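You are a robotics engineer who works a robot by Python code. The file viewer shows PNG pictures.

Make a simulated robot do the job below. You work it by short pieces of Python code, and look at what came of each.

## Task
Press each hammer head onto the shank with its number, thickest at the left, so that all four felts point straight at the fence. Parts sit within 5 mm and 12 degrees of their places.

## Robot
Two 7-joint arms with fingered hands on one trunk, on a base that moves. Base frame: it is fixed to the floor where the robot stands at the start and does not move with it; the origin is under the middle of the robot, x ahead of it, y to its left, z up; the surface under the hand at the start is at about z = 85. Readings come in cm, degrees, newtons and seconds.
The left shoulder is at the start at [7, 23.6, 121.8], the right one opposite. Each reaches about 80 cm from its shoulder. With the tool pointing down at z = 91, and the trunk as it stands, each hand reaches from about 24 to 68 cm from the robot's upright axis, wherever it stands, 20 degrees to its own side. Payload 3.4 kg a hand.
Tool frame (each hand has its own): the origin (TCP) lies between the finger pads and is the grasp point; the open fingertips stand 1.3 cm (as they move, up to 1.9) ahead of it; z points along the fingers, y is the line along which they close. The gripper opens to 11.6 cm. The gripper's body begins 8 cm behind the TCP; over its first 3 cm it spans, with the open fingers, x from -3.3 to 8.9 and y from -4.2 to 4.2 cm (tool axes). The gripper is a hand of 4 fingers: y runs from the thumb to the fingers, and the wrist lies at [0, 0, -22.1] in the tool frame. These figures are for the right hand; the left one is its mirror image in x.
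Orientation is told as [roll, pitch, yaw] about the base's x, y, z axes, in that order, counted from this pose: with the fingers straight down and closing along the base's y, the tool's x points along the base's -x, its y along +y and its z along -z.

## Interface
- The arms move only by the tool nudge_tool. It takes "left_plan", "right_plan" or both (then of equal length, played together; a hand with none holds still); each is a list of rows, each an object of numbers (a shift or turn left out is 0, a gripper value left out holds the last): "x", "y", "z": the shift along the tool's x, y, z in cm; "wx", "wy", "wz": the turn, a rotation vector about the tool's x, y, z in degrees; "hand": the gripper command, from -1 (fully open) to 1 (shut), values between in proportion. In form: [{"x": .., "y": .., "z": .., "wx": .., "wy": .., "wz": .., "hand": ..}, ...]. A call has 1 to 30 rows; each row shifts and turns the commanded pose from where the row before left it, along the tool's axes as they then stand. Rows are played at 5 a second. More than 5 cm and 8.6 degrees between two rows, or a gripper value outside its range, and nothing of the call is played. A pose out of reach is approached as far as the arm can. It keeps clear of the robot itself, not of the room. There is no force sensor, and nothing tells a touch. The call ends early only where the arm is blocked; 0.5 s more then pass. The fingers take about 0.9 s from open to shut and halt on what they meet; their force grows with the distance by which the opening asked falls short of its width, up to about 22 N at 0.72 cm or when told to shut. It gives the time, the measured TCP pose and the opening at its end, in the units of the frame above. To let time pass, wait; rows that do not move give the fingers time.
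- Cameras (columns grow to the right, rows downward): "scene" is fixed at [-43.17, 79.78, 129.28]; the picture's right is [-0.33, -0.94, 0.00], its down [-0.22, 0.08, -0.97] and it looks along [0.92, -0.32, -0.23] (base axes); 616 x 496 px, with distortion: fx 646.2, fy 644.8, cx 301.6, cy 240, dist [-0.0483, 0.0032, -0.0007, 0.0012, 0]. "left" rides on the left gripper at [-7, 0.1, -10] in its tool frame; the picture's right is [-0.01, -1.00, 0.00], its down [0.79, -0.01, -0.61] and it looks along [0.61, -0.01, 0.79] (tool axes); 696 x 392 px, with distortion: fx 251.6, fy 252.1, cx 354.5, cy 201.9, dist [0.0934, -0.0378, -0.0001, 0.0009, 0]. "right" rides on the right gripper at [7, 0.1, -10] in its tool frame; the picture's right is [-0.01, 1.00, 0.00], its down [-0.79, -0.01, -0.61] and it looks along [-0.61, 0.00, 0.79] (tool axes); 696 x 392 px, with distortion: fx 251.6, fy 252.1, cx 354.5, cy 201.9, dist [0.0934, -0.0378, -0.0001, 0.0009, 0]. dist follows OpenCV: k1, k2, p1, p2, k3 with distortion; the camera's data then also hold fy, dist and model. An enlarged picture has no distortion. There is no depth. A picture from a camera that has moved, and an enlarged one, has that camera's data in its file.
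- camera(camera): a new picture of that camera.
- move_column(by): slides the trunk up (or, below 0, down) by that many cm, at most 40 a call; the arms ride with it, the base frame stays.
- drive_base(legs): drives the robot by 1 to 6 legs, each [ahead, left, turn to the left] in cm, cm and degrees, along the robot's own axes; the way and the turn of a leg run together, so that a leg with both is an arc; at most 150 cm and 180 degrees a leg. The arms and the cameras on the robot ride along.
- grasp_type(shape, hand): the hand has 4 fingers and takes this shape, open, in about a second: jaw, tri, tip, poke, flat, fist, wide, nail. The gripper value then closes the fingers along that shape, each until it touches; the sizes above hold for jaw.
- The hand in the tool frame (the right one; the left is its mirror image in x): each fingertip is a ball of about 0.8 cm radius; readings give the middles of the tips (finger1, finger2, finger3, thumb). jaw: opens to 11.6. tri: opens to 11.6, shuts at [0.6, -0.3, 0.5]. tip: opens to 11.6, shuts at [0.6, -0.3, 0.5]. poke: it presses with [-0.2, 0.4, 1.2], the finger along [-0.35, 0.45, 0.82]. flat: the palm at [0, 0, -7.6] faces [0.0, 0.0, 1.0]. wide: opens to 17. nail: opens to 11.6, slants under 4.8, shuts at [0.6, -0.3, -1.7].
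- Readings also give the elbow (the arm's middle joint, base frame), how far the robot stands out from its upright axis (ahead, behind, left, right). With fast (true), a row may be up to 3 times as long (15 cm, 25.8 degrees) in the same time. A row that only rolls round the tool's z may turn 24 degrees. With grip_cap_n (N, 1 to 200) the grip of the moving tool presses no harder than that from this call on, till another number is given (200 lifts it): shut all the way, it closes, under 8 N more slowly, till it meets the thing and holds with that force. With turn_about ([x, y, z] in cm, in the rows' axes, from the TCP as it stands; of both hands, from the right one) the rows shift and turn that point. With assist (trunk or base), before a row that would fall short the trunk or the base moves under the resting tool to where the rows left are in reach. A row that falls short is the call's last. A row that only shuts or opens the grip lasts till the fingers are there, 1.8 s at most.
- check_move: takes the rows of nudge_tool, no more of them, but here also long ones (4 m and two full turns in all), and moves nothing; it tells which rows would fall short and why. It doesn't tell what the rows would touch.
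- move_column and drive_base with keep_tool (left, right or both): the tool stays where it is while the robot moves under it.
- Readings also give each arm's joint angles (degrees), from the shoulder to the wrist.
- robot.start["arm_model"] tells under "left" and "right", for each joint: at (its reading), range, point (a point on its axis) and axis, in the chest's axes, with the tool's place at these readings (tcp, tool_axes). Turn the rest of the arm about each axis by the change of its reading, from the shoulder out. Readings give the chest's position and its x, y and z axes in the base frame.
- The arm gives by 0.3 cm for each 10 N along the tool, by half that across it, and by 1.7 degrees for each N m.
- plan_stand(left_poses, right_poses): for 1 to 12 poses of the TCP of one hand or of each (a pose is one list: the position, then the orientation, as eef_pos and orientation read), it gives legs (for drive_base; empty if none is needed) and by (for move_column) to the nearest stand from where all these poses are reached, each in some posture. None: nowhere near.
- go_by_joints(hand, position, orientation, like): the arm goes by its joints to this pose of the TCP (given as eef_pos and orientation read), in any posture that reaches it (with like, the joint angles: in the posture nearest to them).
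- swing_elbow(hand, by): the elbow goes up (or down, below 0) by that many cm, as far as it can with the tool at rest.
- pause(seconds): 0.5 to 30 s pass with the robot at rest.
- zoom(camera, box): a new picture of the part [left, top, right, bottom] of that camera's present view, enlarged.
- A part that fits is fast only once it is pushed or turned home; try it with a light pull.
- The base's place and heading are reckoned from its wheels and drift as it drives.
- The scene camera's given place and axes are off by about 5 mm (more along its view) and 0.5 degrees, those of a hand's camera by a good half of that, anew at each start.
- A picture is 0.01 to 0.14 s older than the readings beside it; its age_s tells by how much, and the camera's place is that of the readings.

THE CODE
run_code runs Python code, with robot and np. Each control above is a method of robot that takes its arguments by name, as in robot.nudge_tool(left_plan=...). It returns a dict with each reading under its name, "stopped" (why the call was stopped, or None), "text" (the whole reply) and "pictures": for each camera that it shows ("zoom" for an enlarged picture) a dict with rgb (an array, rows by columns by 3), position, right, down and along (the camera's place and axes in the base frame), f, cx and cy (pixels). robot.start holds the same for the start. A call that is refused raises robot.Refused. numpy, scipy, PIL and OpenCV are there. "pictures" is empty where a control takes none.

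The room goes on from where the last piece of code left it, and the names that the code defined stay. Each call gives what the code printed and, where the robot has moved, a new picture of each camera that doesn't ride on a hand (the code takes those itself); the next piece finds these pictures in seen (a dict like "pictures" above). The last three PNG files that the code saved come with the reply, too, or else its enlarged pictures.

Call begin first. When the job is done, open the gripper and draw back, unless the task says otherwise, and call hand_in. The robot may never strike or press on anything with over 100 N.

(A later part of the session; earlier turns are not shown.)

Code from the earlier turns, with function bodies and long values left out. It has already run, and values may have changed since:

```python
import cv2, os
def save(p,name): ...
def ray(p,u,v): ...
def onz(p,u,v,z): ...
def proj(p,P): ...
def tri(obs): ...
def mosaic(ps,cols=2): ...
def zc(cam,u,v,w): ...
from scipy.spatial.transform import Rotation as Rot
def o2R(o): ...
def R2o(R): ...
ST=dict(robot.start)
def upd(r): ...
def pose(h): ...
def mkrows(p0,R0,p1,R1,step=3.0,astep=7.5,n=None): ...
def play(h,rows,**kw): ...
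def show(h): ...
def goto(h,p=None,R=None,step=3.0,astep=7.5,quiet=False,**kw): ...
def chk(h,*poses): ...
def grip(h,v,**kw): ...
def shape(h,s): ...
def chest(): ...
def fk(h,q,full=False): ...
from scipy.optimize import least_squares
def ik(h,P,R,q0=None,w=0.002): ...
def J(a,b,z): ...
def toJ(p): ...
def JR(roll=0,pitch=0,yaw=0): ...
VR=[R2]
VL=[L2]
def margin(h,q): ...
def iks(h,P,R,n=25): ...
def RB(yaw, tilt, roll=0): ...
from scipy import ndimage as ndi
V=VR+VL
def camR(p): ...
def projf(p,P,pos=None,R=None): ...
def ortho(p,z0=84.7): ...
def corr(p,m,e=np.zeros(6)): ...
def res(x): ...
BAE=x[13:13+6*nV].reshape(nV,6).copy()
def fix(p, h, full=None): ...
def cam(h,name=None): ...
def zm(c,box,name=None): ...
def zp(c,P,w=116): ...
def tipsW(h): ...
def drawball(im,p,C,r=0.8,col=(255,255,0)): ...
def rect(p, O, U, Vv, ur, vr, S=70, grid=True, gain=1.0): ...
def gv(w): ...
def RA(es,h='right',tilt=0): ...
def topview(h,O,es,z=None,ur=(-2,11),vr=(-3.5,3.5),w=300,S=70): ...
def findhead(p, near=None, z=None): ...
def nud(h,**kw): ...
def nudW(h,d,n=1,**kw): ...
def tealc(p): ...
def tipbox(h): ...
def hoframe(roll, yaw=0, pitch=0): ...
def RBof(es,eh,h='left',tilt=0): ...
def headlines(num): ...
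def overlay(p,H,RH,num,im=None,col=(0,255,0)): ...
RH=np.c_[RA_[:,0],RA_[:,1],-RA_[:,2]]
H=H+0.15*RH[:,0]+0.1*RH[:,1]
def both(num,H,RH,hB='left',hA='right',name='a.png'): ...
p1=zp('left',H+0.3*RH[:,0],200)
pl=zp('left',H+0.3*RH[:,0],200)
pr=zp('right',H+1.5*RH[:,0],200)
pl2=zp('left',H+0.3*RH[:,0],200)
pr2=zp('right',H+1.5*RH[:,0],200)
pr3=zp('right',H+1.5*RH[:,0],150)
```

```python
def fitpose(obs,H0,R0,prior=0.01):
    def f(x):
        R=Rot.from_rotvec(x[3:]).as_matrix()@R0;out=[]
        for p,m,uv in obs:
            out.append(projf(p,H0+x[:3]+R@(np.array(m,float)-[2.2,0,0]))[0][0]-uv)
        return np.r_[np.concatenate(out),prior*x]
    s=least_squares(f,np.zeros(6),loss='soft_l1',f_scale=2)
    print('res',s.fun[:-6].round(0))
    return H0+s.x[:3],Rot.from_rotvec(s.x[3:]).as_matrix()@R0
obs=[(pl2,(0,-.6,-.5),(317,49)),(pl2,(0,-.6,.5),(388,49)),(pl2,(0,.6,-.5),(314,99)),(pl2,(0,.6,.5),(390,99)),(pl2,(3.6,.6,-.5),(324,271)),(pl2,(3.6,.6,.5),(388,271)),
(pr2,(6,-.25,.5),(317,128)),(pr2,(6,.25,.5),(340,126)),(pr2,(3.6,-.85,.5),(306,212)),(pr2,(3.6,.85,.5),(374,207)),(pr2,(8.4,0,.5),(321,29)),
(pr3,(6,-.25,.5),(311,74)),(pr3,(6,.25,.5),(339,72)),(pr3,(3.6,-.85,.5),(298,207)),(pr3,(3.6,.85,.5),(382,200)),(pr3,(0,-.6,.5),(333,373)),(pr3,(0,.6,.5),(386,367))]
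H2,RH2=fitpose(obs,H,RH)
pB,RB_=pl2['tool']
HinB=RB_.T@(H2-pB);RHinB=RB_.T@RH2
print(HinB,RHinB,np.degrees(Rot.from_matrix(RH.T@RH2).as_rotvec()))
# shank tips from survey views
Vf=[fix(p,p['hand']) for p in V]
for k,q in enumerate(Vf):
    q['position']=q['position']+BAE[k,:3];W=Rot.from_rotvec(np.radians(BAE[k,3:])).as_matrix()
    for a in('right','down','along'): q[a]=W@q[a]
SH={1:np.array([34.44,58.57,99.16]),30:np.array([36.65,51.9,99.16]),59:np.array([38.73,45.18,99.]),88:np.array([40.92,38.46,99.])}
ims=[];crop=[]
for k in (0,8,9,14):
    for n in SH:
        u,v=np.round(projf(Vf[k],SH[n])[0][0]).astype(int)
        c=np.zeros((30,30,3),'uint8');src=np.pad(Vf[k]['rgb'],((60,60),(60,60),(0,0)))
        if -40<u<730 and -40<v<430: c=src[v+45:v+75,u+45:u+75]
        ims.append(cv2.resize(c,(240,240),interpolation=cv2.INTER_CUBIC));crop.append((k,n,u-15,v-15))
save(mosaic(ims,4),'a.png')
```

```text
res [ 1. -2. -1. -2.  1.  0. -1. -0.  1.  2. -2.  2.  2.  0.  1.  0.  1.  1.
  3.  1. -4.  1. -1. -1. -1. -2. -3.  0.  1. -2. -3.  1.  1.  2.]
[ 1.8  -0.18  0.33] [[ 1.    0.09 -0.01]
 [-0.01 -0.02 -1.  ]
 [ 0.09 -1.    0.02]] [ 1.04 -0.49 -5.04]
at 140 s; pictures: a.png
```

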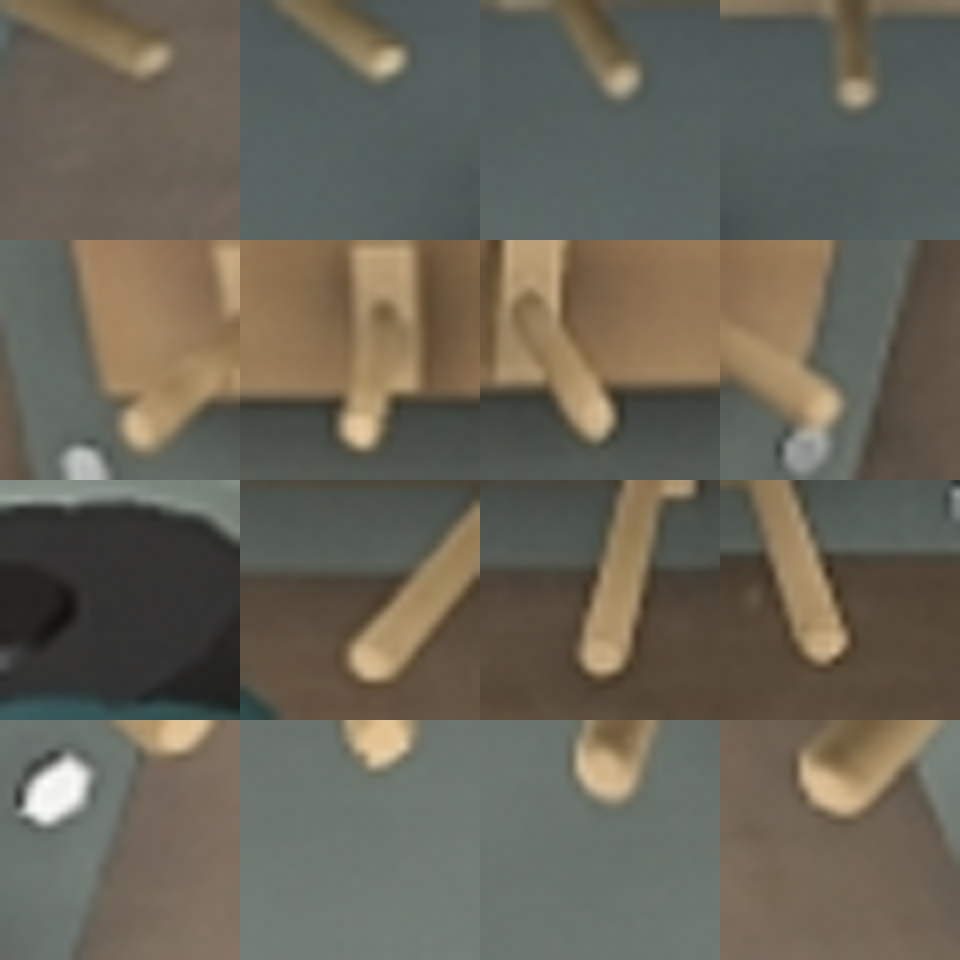

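```python
pts=[(152,60),(385,62),(622,80),(855,92),(141,430),(360,430),(597,424),(823,407),None,(371,663),(602,657),(823,645),(176,737),(378,745),(607,775),(832,787)]
ob={n:[] for n in SH}
for i,((k,n,u0,v0),pt) in enumerate(zip(crop,pts)):
    if pt is None: continue
    ob[n].append((Vf[k],u0+(pt[0]-240*(i%4)+.5)/8-.5,v0+(pt[1]-240*(i//4)+.5)/8-.5))
for n in SH:
    X,e=tri(ob[n]);SH[n]=X;print(n,X,toJ(X),e)
d=SH[1]-SH[88];JIG=np.degrees(np.arctan2(-d[0],d[1]));print(JIG,np.linalg.norm(d))
RT=Rot.from_euler('z',JIG,degrees=True).as_matrix()@np.array([[1,0,0],[0,0,1],[0,-1,0.]]).T
RT=Rot.from_euler('z',JIG,degrees=True).as_matrix()@np.c_[[1,0,0],[0,0,1],[0,-1,0]]
print(RT,np.linalg.det(RH),np.linalg.det(RT))
```

```text
1 [33.65 58.31 99.24] [50.34 44.71 99.24] [0.027, 0.06, 0.056]
30 [35.88 51.71 99.14] [50.37 37.74 99.14] [0.021, 0.018, 0.034, 0.046]
59 [38.11 45.08 99.14] [50.39 30.75 99.14] [0.031, 0.076, 0.042, 0.069]
88 [40.36 38.47 99.11] [50.44 23.76 99.11] [0.027, 0.054, 0.029, 0.046]
18.687555743875524 20.943909790663746
[[ 0.95  0.    0.32]
 [ 0.32  0.   -0.95]
 [ 0.    1.    0.  ]] -1.0000000000000002 1.0000000000000002
at 140 s; pictures: none, as the robot has not moved
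```

```python
RT=Rot.from_euler('z',JIG,degrees=True).as_matrix()@np.c_[[1,0,0],[0,0,1],[0,1,0]]
def Btarget(num,gap):
    R=RT@np.linalg.inv(RHinB);return SH[num]+[0,0,0.6+gap]-R@HinB,R
Pt,Rt=Btarget(1,6);print(Pt,R2o(Rt))
way=[(J(52,8,110),JR(-10,0,0)),(J(50,22,112),JR(0,0,60)),(J(49,34,112),JR(0,0,120)),(Pt+[0,0,3],Rt)]
c=chk('left',*way,Btarget(1,-0.9))
if 'every row' in c['text']:
    for P,R in way: goto('left',P,R,step=2.5,astep=6,quiet=True)
    goto('left',Pt,Rt)
pl3=zc('left',352,200,200);save(mosaic([pl2,pl3]),'a.png')
PV,RV=J(38,30,98),JR(78,0,0)
c=chk('right',(J(42,0,102),JR(70,0,0)),(PV,RV));q,e=ik('right',PV,RV);print(q,e,[toJ(p) for p in fk('right',q,True)[2][3:]])
```

```text
[ 31.98  57.57 106.01] [  -0.97    4.95 -161.9 ]
10 every row is in reach
left fingertips at the last pose, as now bent (base frame): [[30.6, 56.4, 98.6], [34.3, 57.2, 99.0], [33.7, 59.1, 98.9], [30.2, 57.4, 98.8]]
left pos [31.77, 57.63, 105.89] ori [-1.1, 5.0, -161.9] w 0.17 q [133.0, 70.1, -125.2, 122.2, -79.9, 85.2, 137.2] elb [2.03, 68.9, 128.52]
4 every row is in reach
right fingertips at the last pose, as now bent (base frame): [[24.1, 41.6, 104.5], [27.7, 42.8, 104.5], [28.6, 40.3, 91.6], [25.0, 39.1, 91.6]]
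[  63.51   35.06 -102.29  118.87  -30.69    0.     87.69] 0.0023221978585370763 [array([ 35.61, -21.02, 110.44]), array([ 38.01, -11.84, 106.89]), array([ 38.01,   8.34, 102.6 ]), array([ 38.  ,  13.72, 101.46])]
at 151 s; pictures: scene, a.png
```

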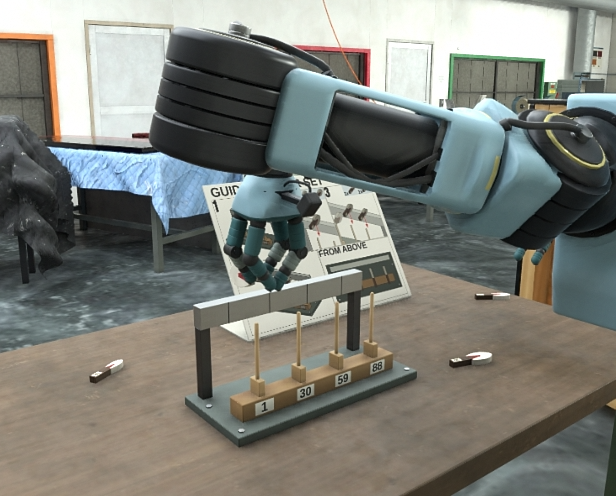

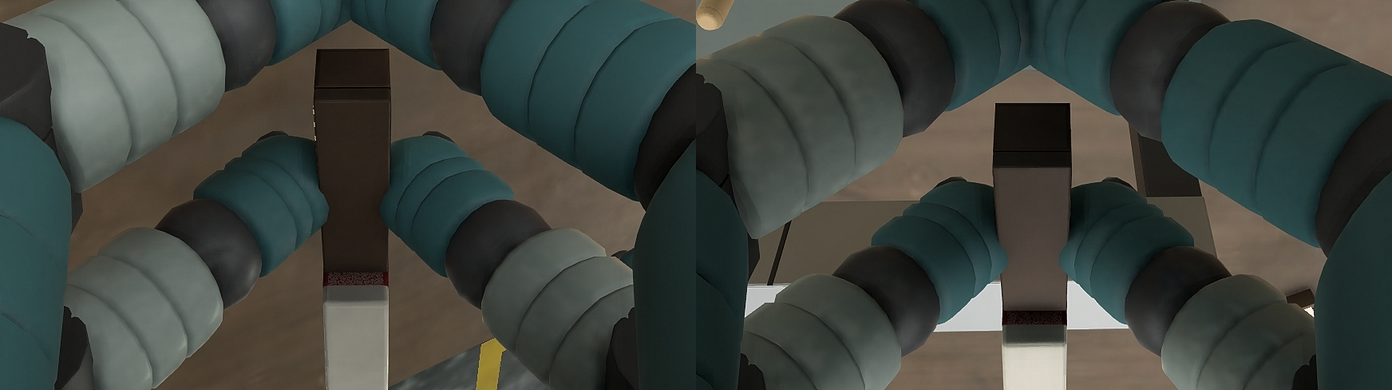

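```python
goto('right',J(42,0,102),JR(70,0,0),quiet=True)
PV,RV=J(39,29,96.5),JR(75,0,0)
goto('right',PV,RV)
def headW(h='left'):
    p,R=pose(h);return p+R@HinB,R@RHinB
def views(num,hB='left',hA='right',dz=-1.0,wA=116,wS=75,name='a.png',ov=True):
    H,RH=headW(hB);C=H+1.6*RH[:,0]+[0,0,dz]
    pa=zp(hA,C,wA);ps=zp('scene',C,wS);pb=zc(hB,352,212,200)
    up=lambda im:np.rot90(im,1 if hA=='right' else -1).copy()
    save(mosaic([overlay(pa,H,RH,num),pa,overlay(pb,H,RH,num),pb] if ov else [pa,pb]),name);save(ps,'s.png')
    return pa,ps,pb
pa,ps,pb=views(1);cam('right','b.png');
```

```text
right pos [27.86, 39.71, 96.75] ori [74.9, -0.3, 18.5] w 11.56 q [66.5, 36.4, -104.9, 118.1, -32.2, 1.4, 90.1] elb [40.68, -9.15, 111.82]
at 156 s; pictures: scene, a.png, s.png, b.png
```

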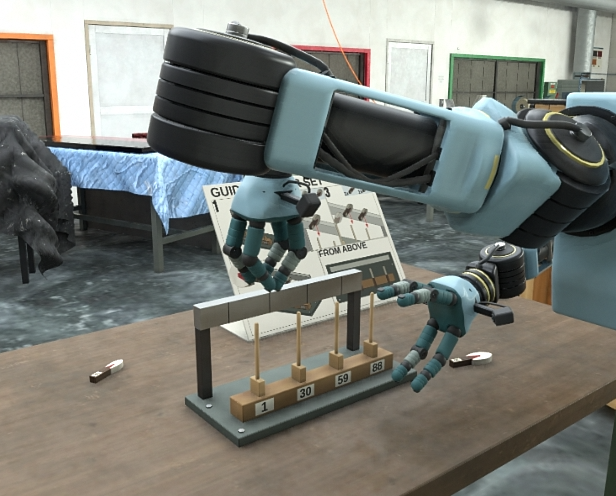

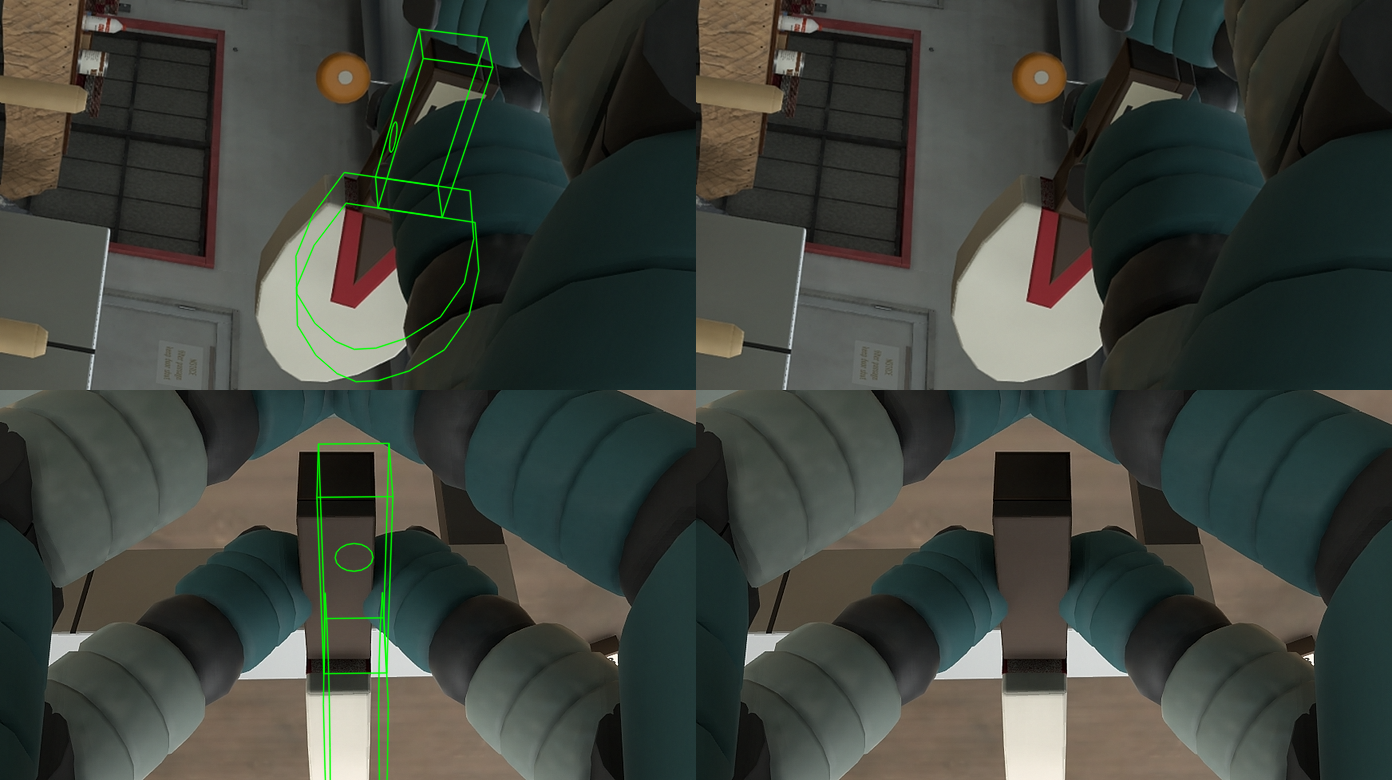

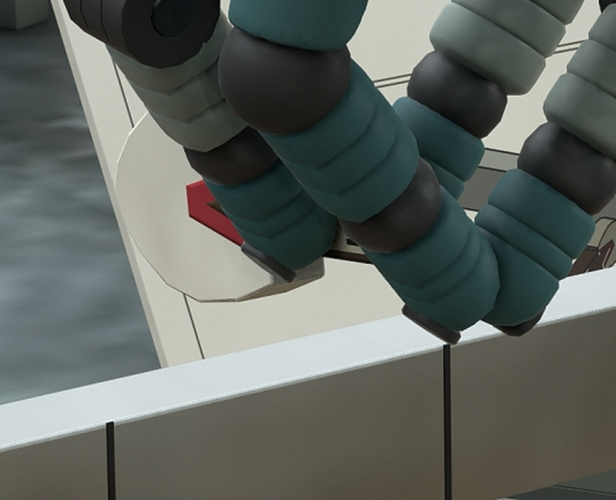

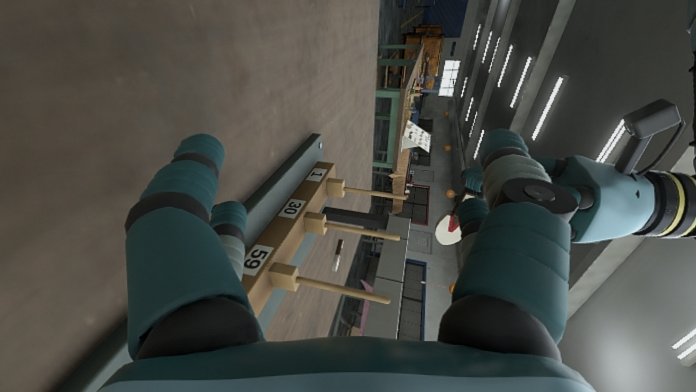

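```python
def tailfeat(p):
    g=p['rgb'].astype(float).mean(2)
    dark=ndi.binary_opening(g<38,iterations=3);lab,n=ndi.label(dark)
    best=None
    for k,sl in enumerate(ndi.find_objects(lab)):
        if 270<(sl[1].start+sl[1].stop)/2<420 and 30<sl[0].start<160 and 55<sl[1].stop-sl[1].start<100: best=(sl[1].start,sl[1].stop,sl[0].start,sl[0].stop);break
    return best
print(ST['clock'],tailfeat(pb),ST['left_fingertips'])
for i in range(2):
    upd(robot.pause(seconds=2));p=zc('left',352,212,200);print(ST['clock'],tailfeat(p),ST['left_fingertips'])
save(mosaic([pb,p]),'a.png')
```

```text
155.9 (297, 376, 62, 127) [[-1.87, 0.54, 0.39], [1.83, 1.16, 0.35], [1.85, -0.94, 0.54], [-1.9, -0.36, 0.32]]
157.9 (297, 376, 62, 128) [[-1.87, 0.54, 0.39], [1.83, 1.16, 0.35], [1.85, -0.94, 0.54], [-1.9, -0.36, 0.32]]
159.9 (297, 376, 62, 128) [[-1.87, 0.54, 0.39], [1.83, 1.16, 0.35], [1.85, -0.94, 0.54], [-1.9, -0.36, 0.32]]
at 160 s; pictures: scene, a.png
```

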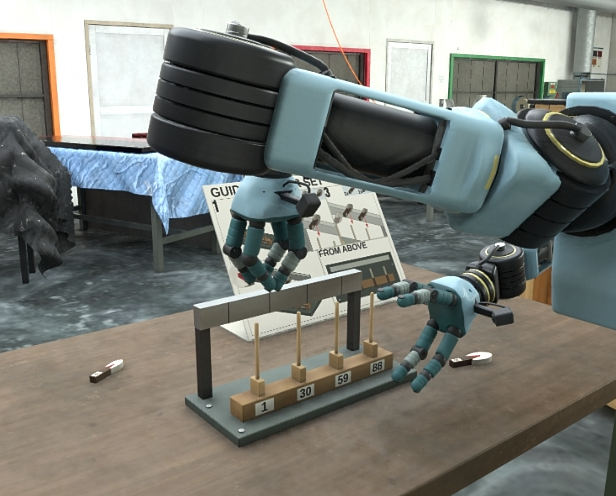

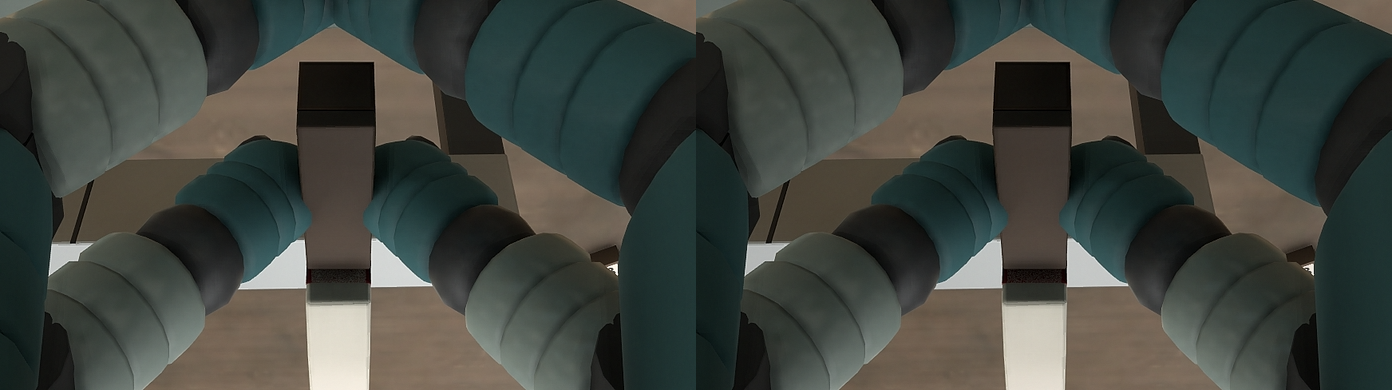

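```python
def obsB(p,bl,br,tl,tr,fl,fr,h='left'):
    # left-hand picture: its left side is -n
    sg=1 if h=='left' else -1
    return [(p,(0,-.6,-.5*sg),bl),(p,(0,-.6,.5*sg),br),(p,(0,.6,-.5*sg),tl),(p,(0,.6,.5*sg),tr),(p,(3.6,.6,-.5*sg),fl),(p,(3.6,.6,.5*sg),fr)]
obs=obsB(pb,(299,62),(374,62),(297,127),(376,127),(306,269),(371,269))+[(pa,(6,-.25,-.5),(331,301)),(pa,(6,.25,-.5),(354,307)),(pa,(3.6,-.85,-.5),(347,210)),(pa,(0,-.6,-.5),(435,68)),(pa,(0,-.6,.5),(431,39)),(pa,(2.2,-.6,0),(385,140))]
def setinB(H2,RH2,tool):
    global HinB,RHinB
    pB,RB_=tool;HinB=RB_.T@(H2-pB);RHinB=RB_.T@RH2
    print('HinB',HinB,'tilt vs goal (about es,eh,en)',np.degrees(Rot.from_matrix(RT.T@RH2).as_rotvec()))
H2,RH2=fitpose(obs,*headW());setinB(H2,RH2,pb['tool'])
Pt,Rt=Btarget(1,4);goto('left',Pt,Rt,step=0.7,astep=2)
Pt,Rt=Btarget(1,1.5);goto('left',Pt,Rt,step=0.6,astep=2)
pa,ps,pb=views(1);cam('left','b.png');
```

```text
res [ 1.  0. -2. -0.  1.  0. -2. -0.  2.  1. -2.  1. -1. -0.  0.  1. -1. -2.
  0. -1. -0. -2.  0.  2.]
HinB [1.86 0.08 0.5 ] tilt vs goal (about es,eh,en) [ 0.31  0.65 -9.15]
left pos [31.71, 57.83, 103.86] ori [-1.1, 14.2, -161.4] w 0.17 q [129.6, 77.8, -123.9, 131.3, -93.0, 80.7, 142.3] elb [-0.66, 69.4, 125.46]
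left pos [32.0, 57.54, 101.45] ori [-1.6, 14.3, -161.4] w 0.17 q [125.9, 76.9, -125.5, 131.8, -97.3, 77.3, 144.4] elb [0.07, 69.15, 125.53]
at 164 s; pictures: scene, a.png, s.png, b.png
```

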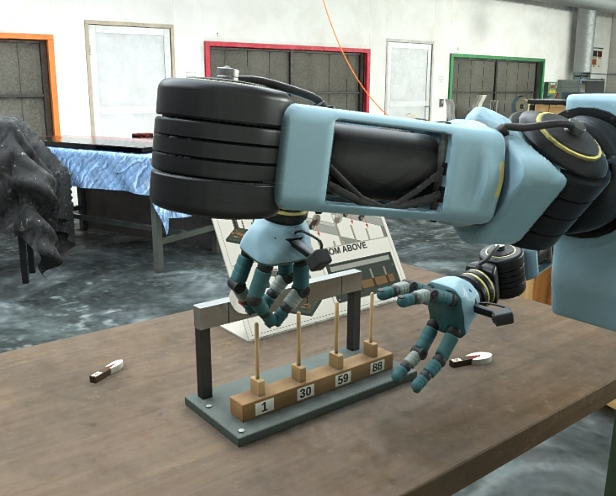

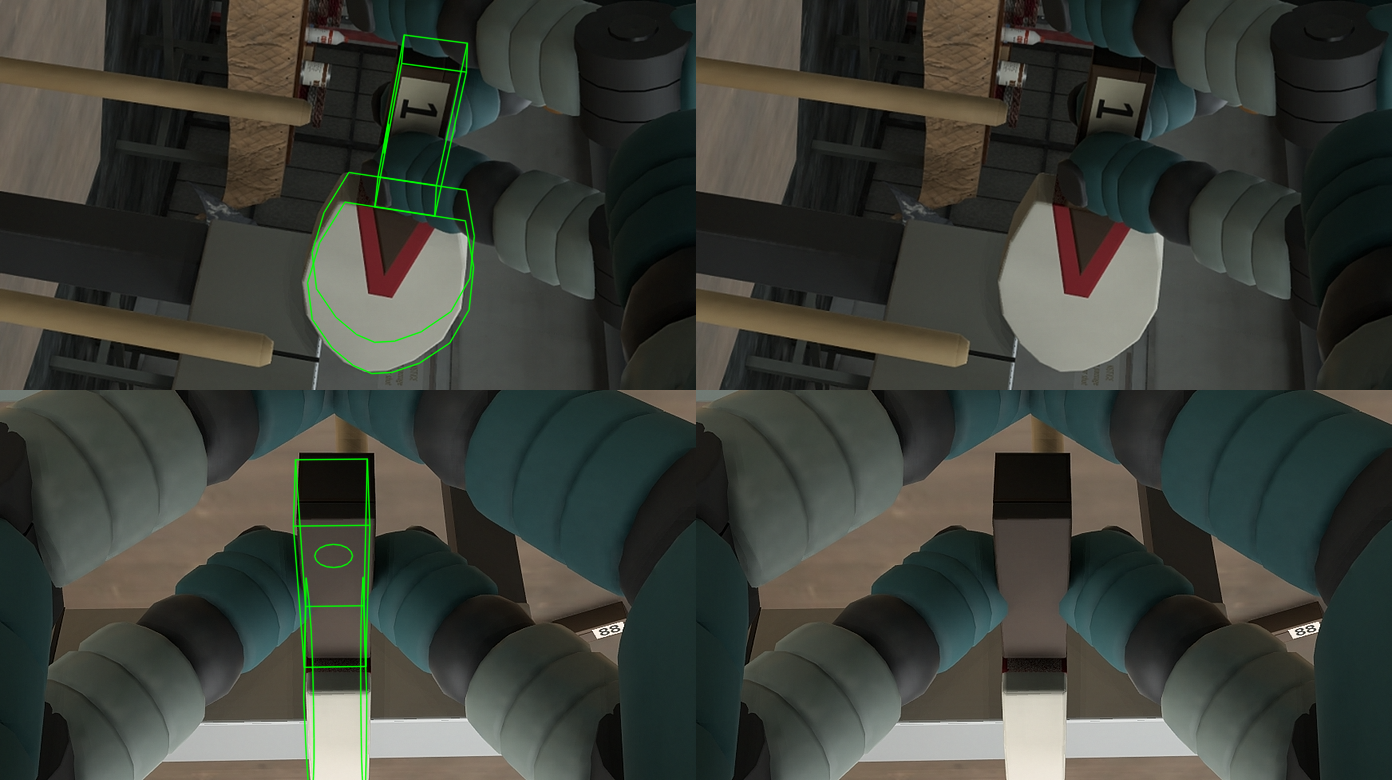

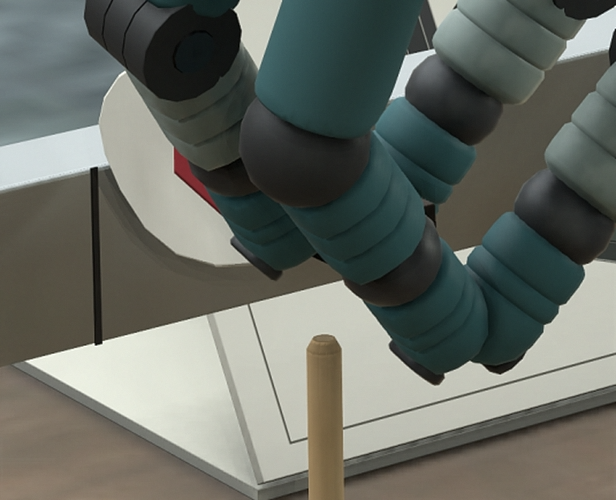

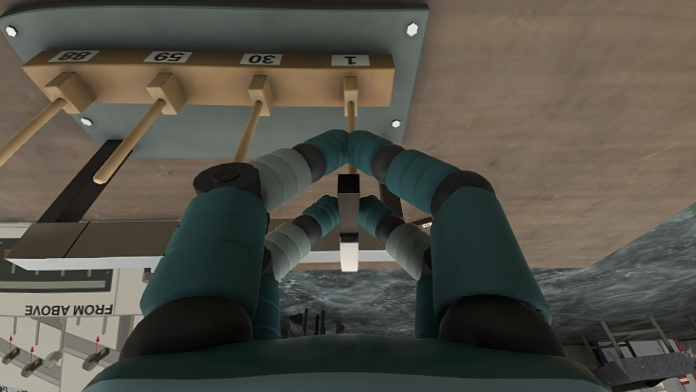

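```python
def relfit(num,hobs,sobs,H0,R0,verbose=True):
    cams=[]
    for o in hobs+sobs:
        if not any(o[0] is c for c in cams): cams.append(o[0])
    idx=lambda p:[i for i,c in enumerate(cams) if c is p][0]
    T=SH[num]
    def f(x):
        R=Rot.from_rotvec(np.radians(x[3:6])).as_matrix()@R0;E=x[6:].reshape(-1,6);out=[]
        CP=[(c['position']+e[:3],Rot.from_rotvec(np.radians(e[3:])).as_matrix()@camR(c)) for c,e in zip(cams,E)]
        for p,m,uv in hobs: out+=list((projf(p,H0+x[:3]+R@(np.array(m,float)-[2.2,0,0]),*CP[idx(p)])[0][0]-uv)/1.5)
        for p,kind,uv in sobs:
            a,b=projf(p,np.array([T,T-[0,0,5]]),*CP[idx(p)])[0]
            if kind=='tip': out+=list((a-uv)/1.0)
            else: d=(b-a)/np.linalg.norm(b-a);w=np.array(uv)-a;out.append((d[0]*w[1]-d[1]*w[0])/1.0)
        for c,e in zip(cams,E): out+=list(e/(np.array([.1,.1,.1,.15,.15,.15]) if 'hand' in c else np.array([.6,.6,.6,.6,.6,.6])))
        return np.r_[out,x[:3]/2,x[3:6]/20]
    s=least_squares(f,np.zeros(6+6*len(cams)),loss='soft_l1',f_scale=2)
    Hn=H0+s.x[:3];Rn=Rot.from_rotvec(np.radians(s.x[3:6])).as_matrix()@R0
    off=(Hn-0.6*Rn[:,1]-T)@RT;ang=np.degrees(Rot.from_matrix(RT.T@Rn).as_rotvec())
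    sd=np.sqrt(np.diag(np.linalg.inv(s.jac.T@s.jac)))
    if verbose: print('res',s.fun[:-6*len(cams)-6].round(0));print('mouth - tip (es,up,en)',off,'angles(es,eh,en)',ang,'sd',sd[:6])
    return Hn,Rn,off,ang
hobs=obsB(pb,(299,63),(374,63),(297,129),(376,129),(306,268),(371,268))+[(pa,(6,-.25,-.5),(369,293)),(pa,(6,.25,-.5),(391,297)),(pa,(3.6,-.85,-.5),(358,203)),(pa,(0,-.6,-.5),(397,62)),(pa,(0,.6,-.5),(461,70)),(pa,(3.6,-1.2,-.5),(342,202)),(pa,(3.6,-1.2,.5),(346,173)),(pa,(8.4,0,-.5),(367,372)),(ps,(6,-.25,.5),(174,172))]
sobs=[(pa,'tip',(311,113)),(pa,'ax',(0,70)),(pb,'ax',(350,50)),(ps,'tip',(324,339)),(ps,'ax',(326,499))]
Hn,Rn,off,ang=relfit(1,hobs,sobs,*headW())
for p in VL[1:]+VR[1:]:
    t,R=p['tool'];print(R.T@(p['position']-t),np.degrees(Rot.from_matrix(R.T@camR(p)).as_euler('xyz')))
```

```text
res [ 1. -0. -1. -0.  1. -0. -1. -0.  1.  1. -2.  0.  1.  0.  2.  0. -0.  0.
  0. -0.  1.  1. -1. -1. -1. -1. -1.  0. -0. -0.  0.  1. -0. -0.  0.  0.
  0.]
mouth - tip (es,up,en) [ 0.16  1.46 -0.25] angles(es,eh,en) [-0.32  0.08 -0.39] sd [0.03 0.02 0.02 0.69 0.32 0.28]
[-7.    0.12 -9.95] [-37.35   0.09 -90.46]
[ -6.88   0.18 -10.09] [-37.45  -0.05 -90.56]
[-6.91  0.14 -9.94] [-37.38   0.02 -90.6 ]
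[-7.01  0.19 -9.95] [-37.36   0.01 -90.39]
[-6.93  0.11 -9.91] [-37.42  -0.14 -90.54]
[ -6.97  -0.01 -10.08] [-37.36   0.02 -90.66]
[ -7.07  -0.08 -10.13] [-37.43   0.05 -90.49]
[ 6.9  -0.01 -9.89] [-37.37   0.04  90.38]
[ 7.06 -0.11 -9.83] [-37.31   0.17  90.32]
[  6.99   0.09 -10.05] [-37.35   0.05  90.67]
[ 6.92  0.11 -9.9 ] [-37.33  -0.1   90.72]
[ 6.95  0.1  -9.94] [-37.34  -0.03  90.46]
[  6.95   0.2  -10.07] [-37.37  -0.1   90.54]
at 164 s; pictures: none, as the robot has not moved
```

```python
def boxof(c,P,w):
    W,Hh_=(616,496) if c=='scene' else (696,392);h=w*Hh_/W
    u,v=proj(cam(c),P)[0];u=min(max(u,w/2),W-w/2);v=min(max(v,h/2),Hh_-h/2)
    return [round(u-w/2),round(v-h/2),round(u+w/2),round(v+h/2)]
def track(p0,p1,uv,dW=None,P=None,hw=22,sr=14):
    # template-track a feature from picture p0 to p1, starting from the shift that the 3D point P+dW predicts
    uv=np.array(uv,float);sh=projf(p1,P+dW)[0][0]-projf(p0,P)[0][0]
    g0=np.pad(p0['rgb'],((80,80),(80,80),(0,0)),'edge');g1=np.pad(p1['rgb'],((80,80),(80,80),(0,0)),'edge')
    T=cv2.getRectSubPix(g0,(2*hw+1,2*hw+1),tuple(uv+80));Sr=cv2.getRectSubPix(g1,(2*(hw+sr)+1,)*2,tuple(uv+sh+80))
    m=cv2.matchTemplate(Sr,T,cv2.TM_CCOEFF_NORMED);y,x=np.unravel_index(m.argmax(),m.shape)
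    return uv+sh+[x-sr,y-sr],m.max()
def marks(ps_,hobs,sobs,Hn=None,Rn=None,num=1):
    ims=[]
    for p in ps_:
        im=(255*(p['rgb']/255.)**0.75).astype('uint8')
        if Hn is not None: overlay(p,Hn,Rn,num,im)
        for q,m,uv in hobs:
            if q is p: cv2.circle(im,(int(round(uv[0])),int(round(uv[1]))),3,(255,255,0),1)
        for q,m,uv in sobs:
            if q is p: cv2.circle(im,(int(round(uv[0])),int(round(uv[1]))),3,(255,0,255),1)
        ims.append(im)
    return ims
def retrack(old,new,hobs,sobs,Hn,Rn,dW,num):
    mp={id(a):b for a,b in zip(old,new)};h2=[];s2=[]
    for p,m,uv in hobs:
        u,c=track(p,mp[id(p)],uv,dW,Hn+Rn@(np.array(m,float)-[2.2,0,0]),hw=14)
        if c>0.7: h2.append((mp[id(p)],m,u))
    for p,k,uv in sobs:
        o,r=ray(p,*uv);T=SH[num];t=np.dot(T[:2]-o[:2],r[:2])/np.dot(r[:2],r[:2])
        u,c=track(p,mp[id(p)],uv,np.zeros(3),o+t*r,hw=24)
        if c>0.7: s2.append((mp[id(p)],k,u))
    return h2,s2
dW=RT@(np.array([0,0.35,0])-off)
nudW('left',dW*[1,1,0]+[0,0,-0.2]);nudW('left',[0,0,dW[2]+0.2],2);upd(robot.pause(seconds=0.5))
old=(pa,ps,pb);pa,ps,pb=views(1,dz=-0.5)
hobs,sobs=retrack(old,(pa,ps,pb),hobs,sobs,Hn,Rn,dW,1)
print(len(hobs),[(k,u.round(0)) for _,k,u in sobs])
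save(mosaic(marks((pa,pb,ps),hobs,sobs)),'a.png');os.remove('s.png')
```

```text
13 [('tip', array([340., 133.])), ('ax', array([23., 88.])), ('ax', array([326., 450.]))]
at 166 s; pictures: scene, a.png
```

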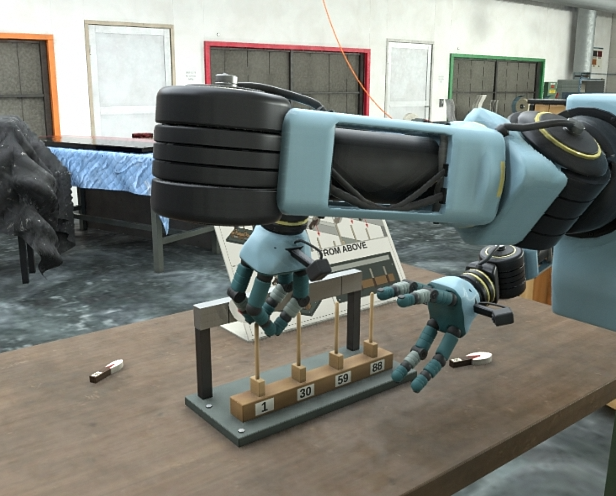

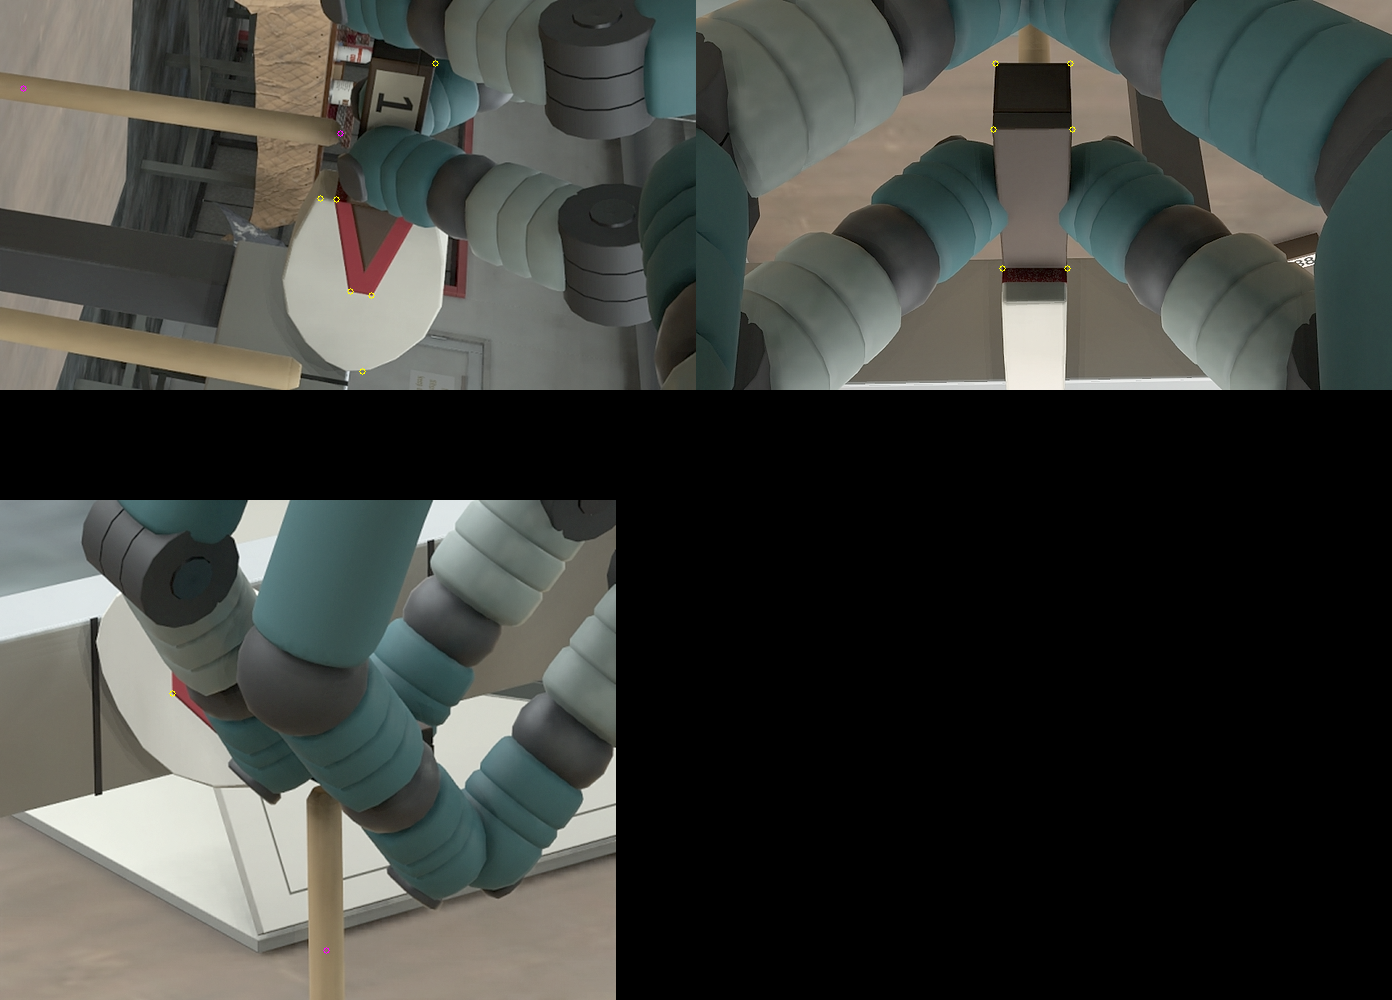

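```python
sobs+=[(pb,'ax',(1033-696,48)),(ps,'tip',(324,290))]
hobs+=[(pa,(0,-.6,-.5),(372,57))]
Hn,Rn,off,ang=relfit(1,hobs,sobs,Hn+dW,Rn)
show('left')
```

```text
res [ 1.  0. -2. -0.  1. -0. -1. -1.  1.  1. -2.  0.  1. -0.  3. -0. -0.  0.
  1.  1. -1. -1. -8.  0. -0. -0. -0. -1.  0.  0.  0.  0. -0.  0.  0.]
mouth - tip (es,up,en) [-0.1   0.38 -0.02] angles(es,eh,en) [-0.26 -0.06 -0.19] sd [0.02 0.02 0.02 0.75 0.37 0.29]
left pos [31.64, 57.68, 100.23] ori [-1.6, 14.5, -161.5] w 0.17 q [124.5, 77.9, -126.2, 132.4, -99.3, 76.3, 144.5] elb [-0.22, 69.42, 124.82]
at 166 s; pictures: none, as the robot has not moved
```

```python
nudW('left',0.09*RT[:,0]+0.02*RT[:,2])
BA_=boxof('right',SH[1]+1.6*RT[:,0],116);BS_=boxof('scene',SH[1]+1.2*RT[:,0],75);BB_=[252,156,452,268]
def snap(hB='left',hA='right'):
    return zm(hA,BA_),zm('scene',BS_),zm(hB,BB_)
def gam(p,g=0.7): return (255*(p['rgb']/255.)**g).astype('uint8')
seq=[snap()]
for dz in (0.45,0.35):
    nudW('left',[0,0,-dz],2);seq.append(snap());print(ST['left_eef_pos'],tailfeat(seq[-1][2]),ST['left_fingertips'])
save(mosaic([gam(x) for s_q in seq for x in (s_q[0],s_q[2])]),'a.png');save(mosaic([s_q[1] for s_q in seq],3),'b.png')
```

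```text
[31.76, 57.71, 99.81] (297, 376, 63, 130) [[-1.87, 0.54, 0.39], [1.83, 1.16, 0.35], [1.85, -0.94, 0.54], [-1.9, -0.36, 0.32]]
[31.83, 57.89, 99.63] (297, 376, 69, 140) [[-1.87, 0.54, 0.39], [1.83, 1.16, 0.35], [1.85, -0.94, 0.54], [-1.9, -0.36, 0.32]]
at 168 s; pictures: scene, a.png, b.png
```

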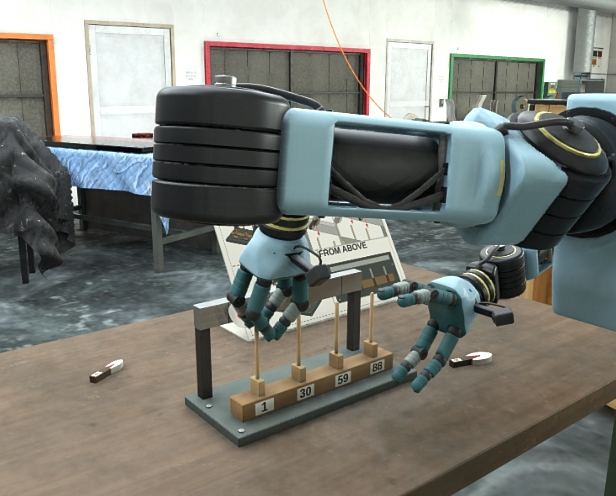

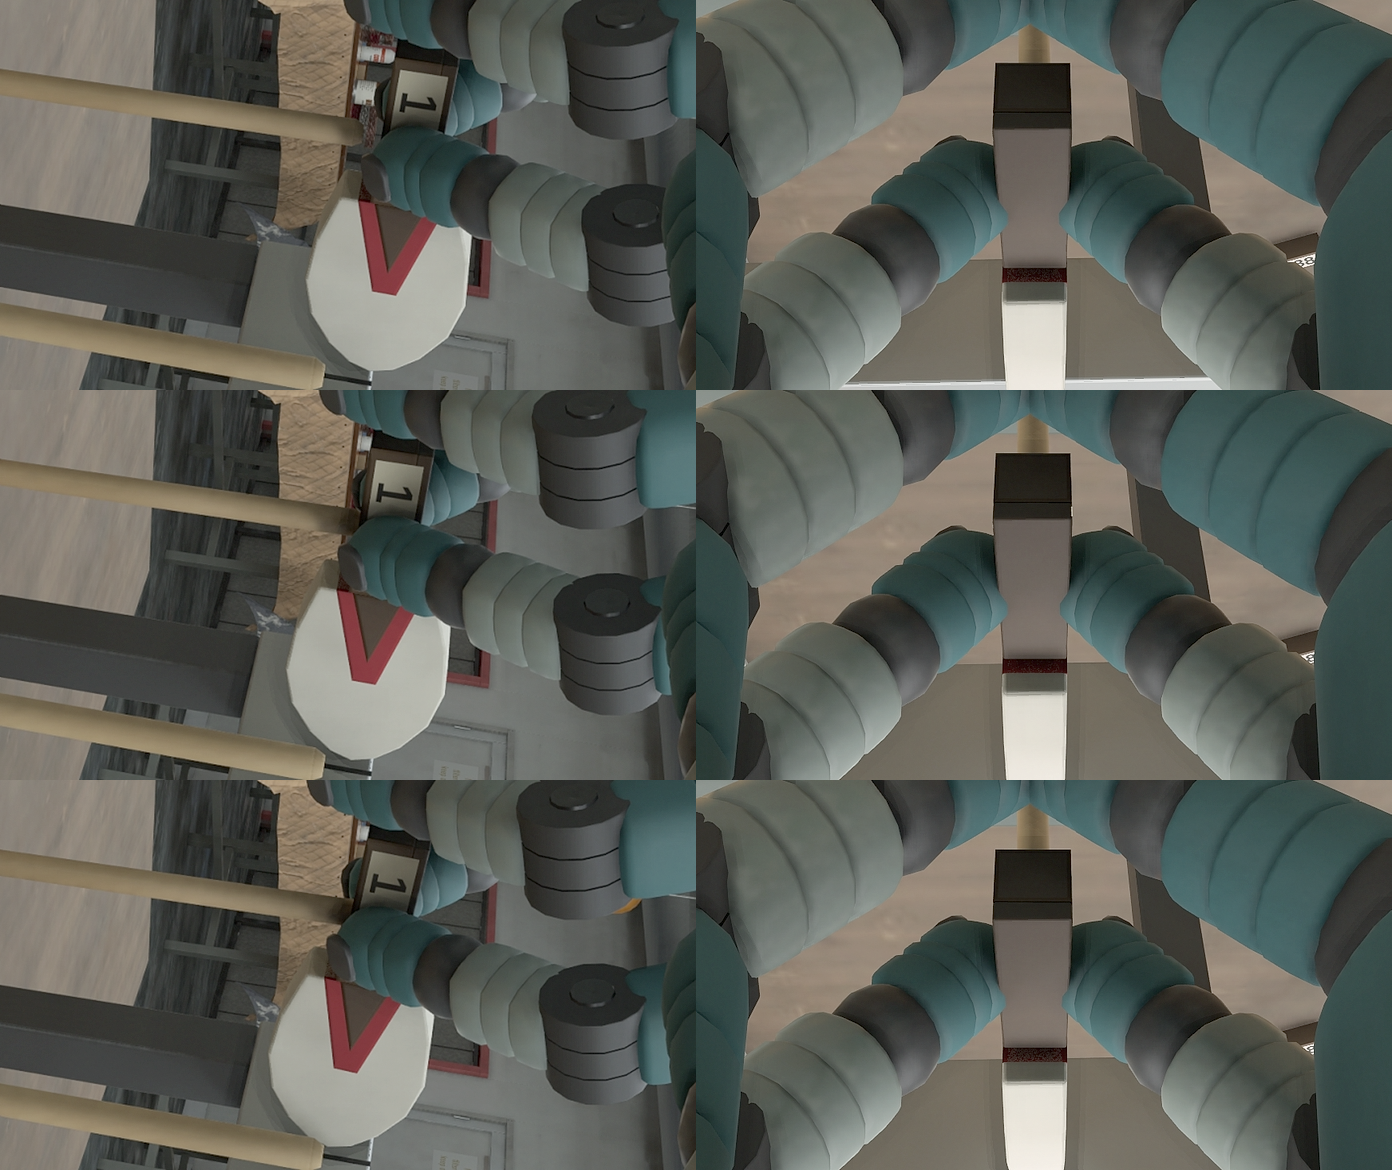

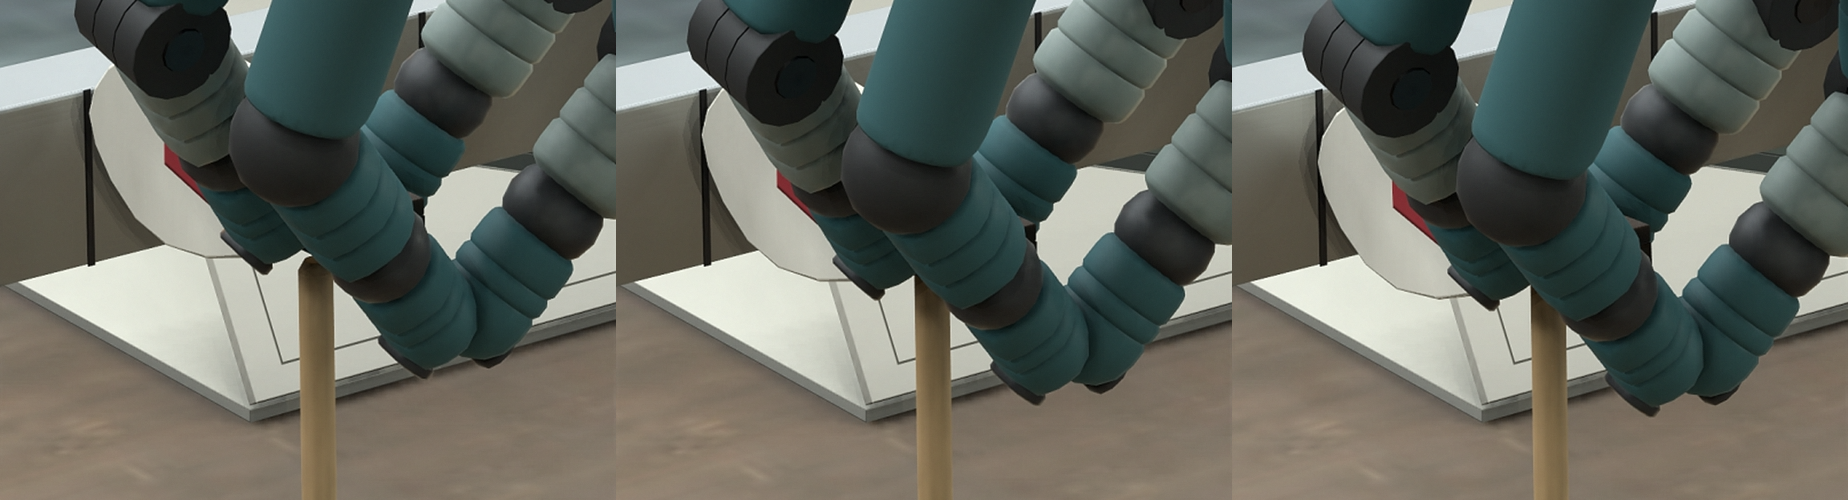

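```python
old=(pa,ps,pb);new=seq[-1]
hobs=[o for o in hobs if o[0] is not ps]
h2,s2=retrack(old,new,hobs,sobs,Hn,Rn,np.array([0,0,-0.62])+0.09*RT[:,0],1)
h2=[o for o in h2 if o[0] is not new[2]]+obsB(new[2],(299,70),(374,70),(297,140),(376,140),(306,268),(371,268))
print([(m,u.round(0) if hasattr(u,'round') else u) for _,m,u in h2]);print([(k,u.round(0)) for _,k,u in s2])
s2=[(new[0],'tip',(363,133)),(new[0],'ax',(23,85)),(new[1],'tip',(316,261)),(new[1],'ax',(318,480)),(new[2],'ax',(337,55))]
Hm,Rm,off,ang=relfit(1,h2,s2,Hn+[0,0,-0.6],Rn)
save(mosaic(marks((new[0],new[2]),h2,s2,Hm,Rm)),'a.png')
```

```text
[((6, -0.25, -0.5), array([335., 288.])), ((6, 0.25, -0.5), array([355., 292.])), ((3.6, -0.85, -0.5), array([325., 197.])), ((0, 0.6, -0.5), array([417.,  63.])), ((3.6, -1.2, -0.5), array([310., 196.])), ((8.4, 0, -0.5), array([345., 367.])), ((0, -0.6, -0.5), array([369.,  54.])), ((0, -0.6, -0.5), (299, 70)), ((0, -0.6, 0.5), (374, 70)), ((0, 0.6, -0.5), (297, 140)), ((0, 0.6, 0.5), (376, 140)), ((3.6, 0.6, -0.5), (306, 268)), ((3.6, 0.6, 0.5), (371, 268))]
[('ax', array([47., 89.])), ('ax', array([318., 419.])), ('ax', array([336.,  54.]))]
res [ 1. -1.  3. -0. -0.  0.  8.  2. -1. -1. -9.  0. -2.  0.  1. -0. -1. -0.
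  1. -0. -0. -1.  1.  1. -2.  1. -0. -0. -0. -0.  0.  0.  0.]
mouth - tip (es,up,en) [-0.02 -0.26 -0.02] angles(es,eh,en) [-0.05  0.19 -2.72] sd [0.03 0.03 0.03 0.81 0.43 0.31]
at 168 s; pictures: a.png
```

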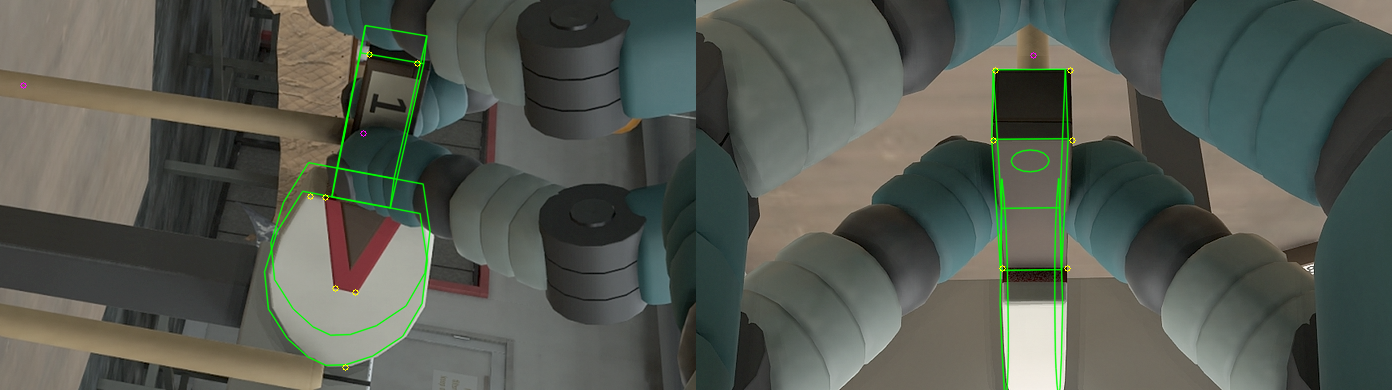

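```python
def vtop(p):
    im=p['rgb'].astype(int);red=(im[...,0]>1.8*im[...,1])&(im[...,0]>60)&(im[...,0]>1.6*im[...,2])
    red[:190]=0;red[:,450:]=0
    lab,n=ndi.label(red);k=1+np.argmax(ndi.sum(red,lab,range(1,n+1)));yy,xx=np.nonzero(lab==k);m=yy>yy.max()-12
    return round(xx[m].mean(),1),round(yy[m].mean(),1)
print([vtop(s_q[0]) for s_q in seq])
seq=[seq[-1]]
for dz,dx in ((0.2,-0.05),(0.2,0)):
    nudW('left',np.array([0,0,-dz])+dx*RT[:,0],2);seq.append(snap());print(ST['left_eef_pos'],tailfeat(seq[-1][2]),vtop(seq[-1][0]),ST['left_fingertips'])
save(mosaic([gam(x) for s_q in seq for x in (s_q[0],s_q[2])]),'a.png')
```

```text
[(np.float64(386.3), np.float64(287.5)), (np.float64(365.8), np.float64(286.5)), (np.float64(348.3), np.float64(285.2))]
[31.66, 57.75, 99.41] (298, 377, 65, 129) (np.float64(361.2), np.float64(285.5)) [[-1.87, 0.54, 0.39], [1.83, 1.16, 0.35], [1.85, -0.94, 0.54], [-1.9, -0.36, 0.32]]
[31.66, 57.76, 99.25] (299, 378, 69, 136) (np.float64(352.8), np.float64(285.3)) [[-1.87, 0.54, 0.39], [1.83, 1.16, 0.35], [1.85, -0.94, 0.54], [-1.9, -0.36, 0.32]]
at 169 s; pictures: scene, a.png
```

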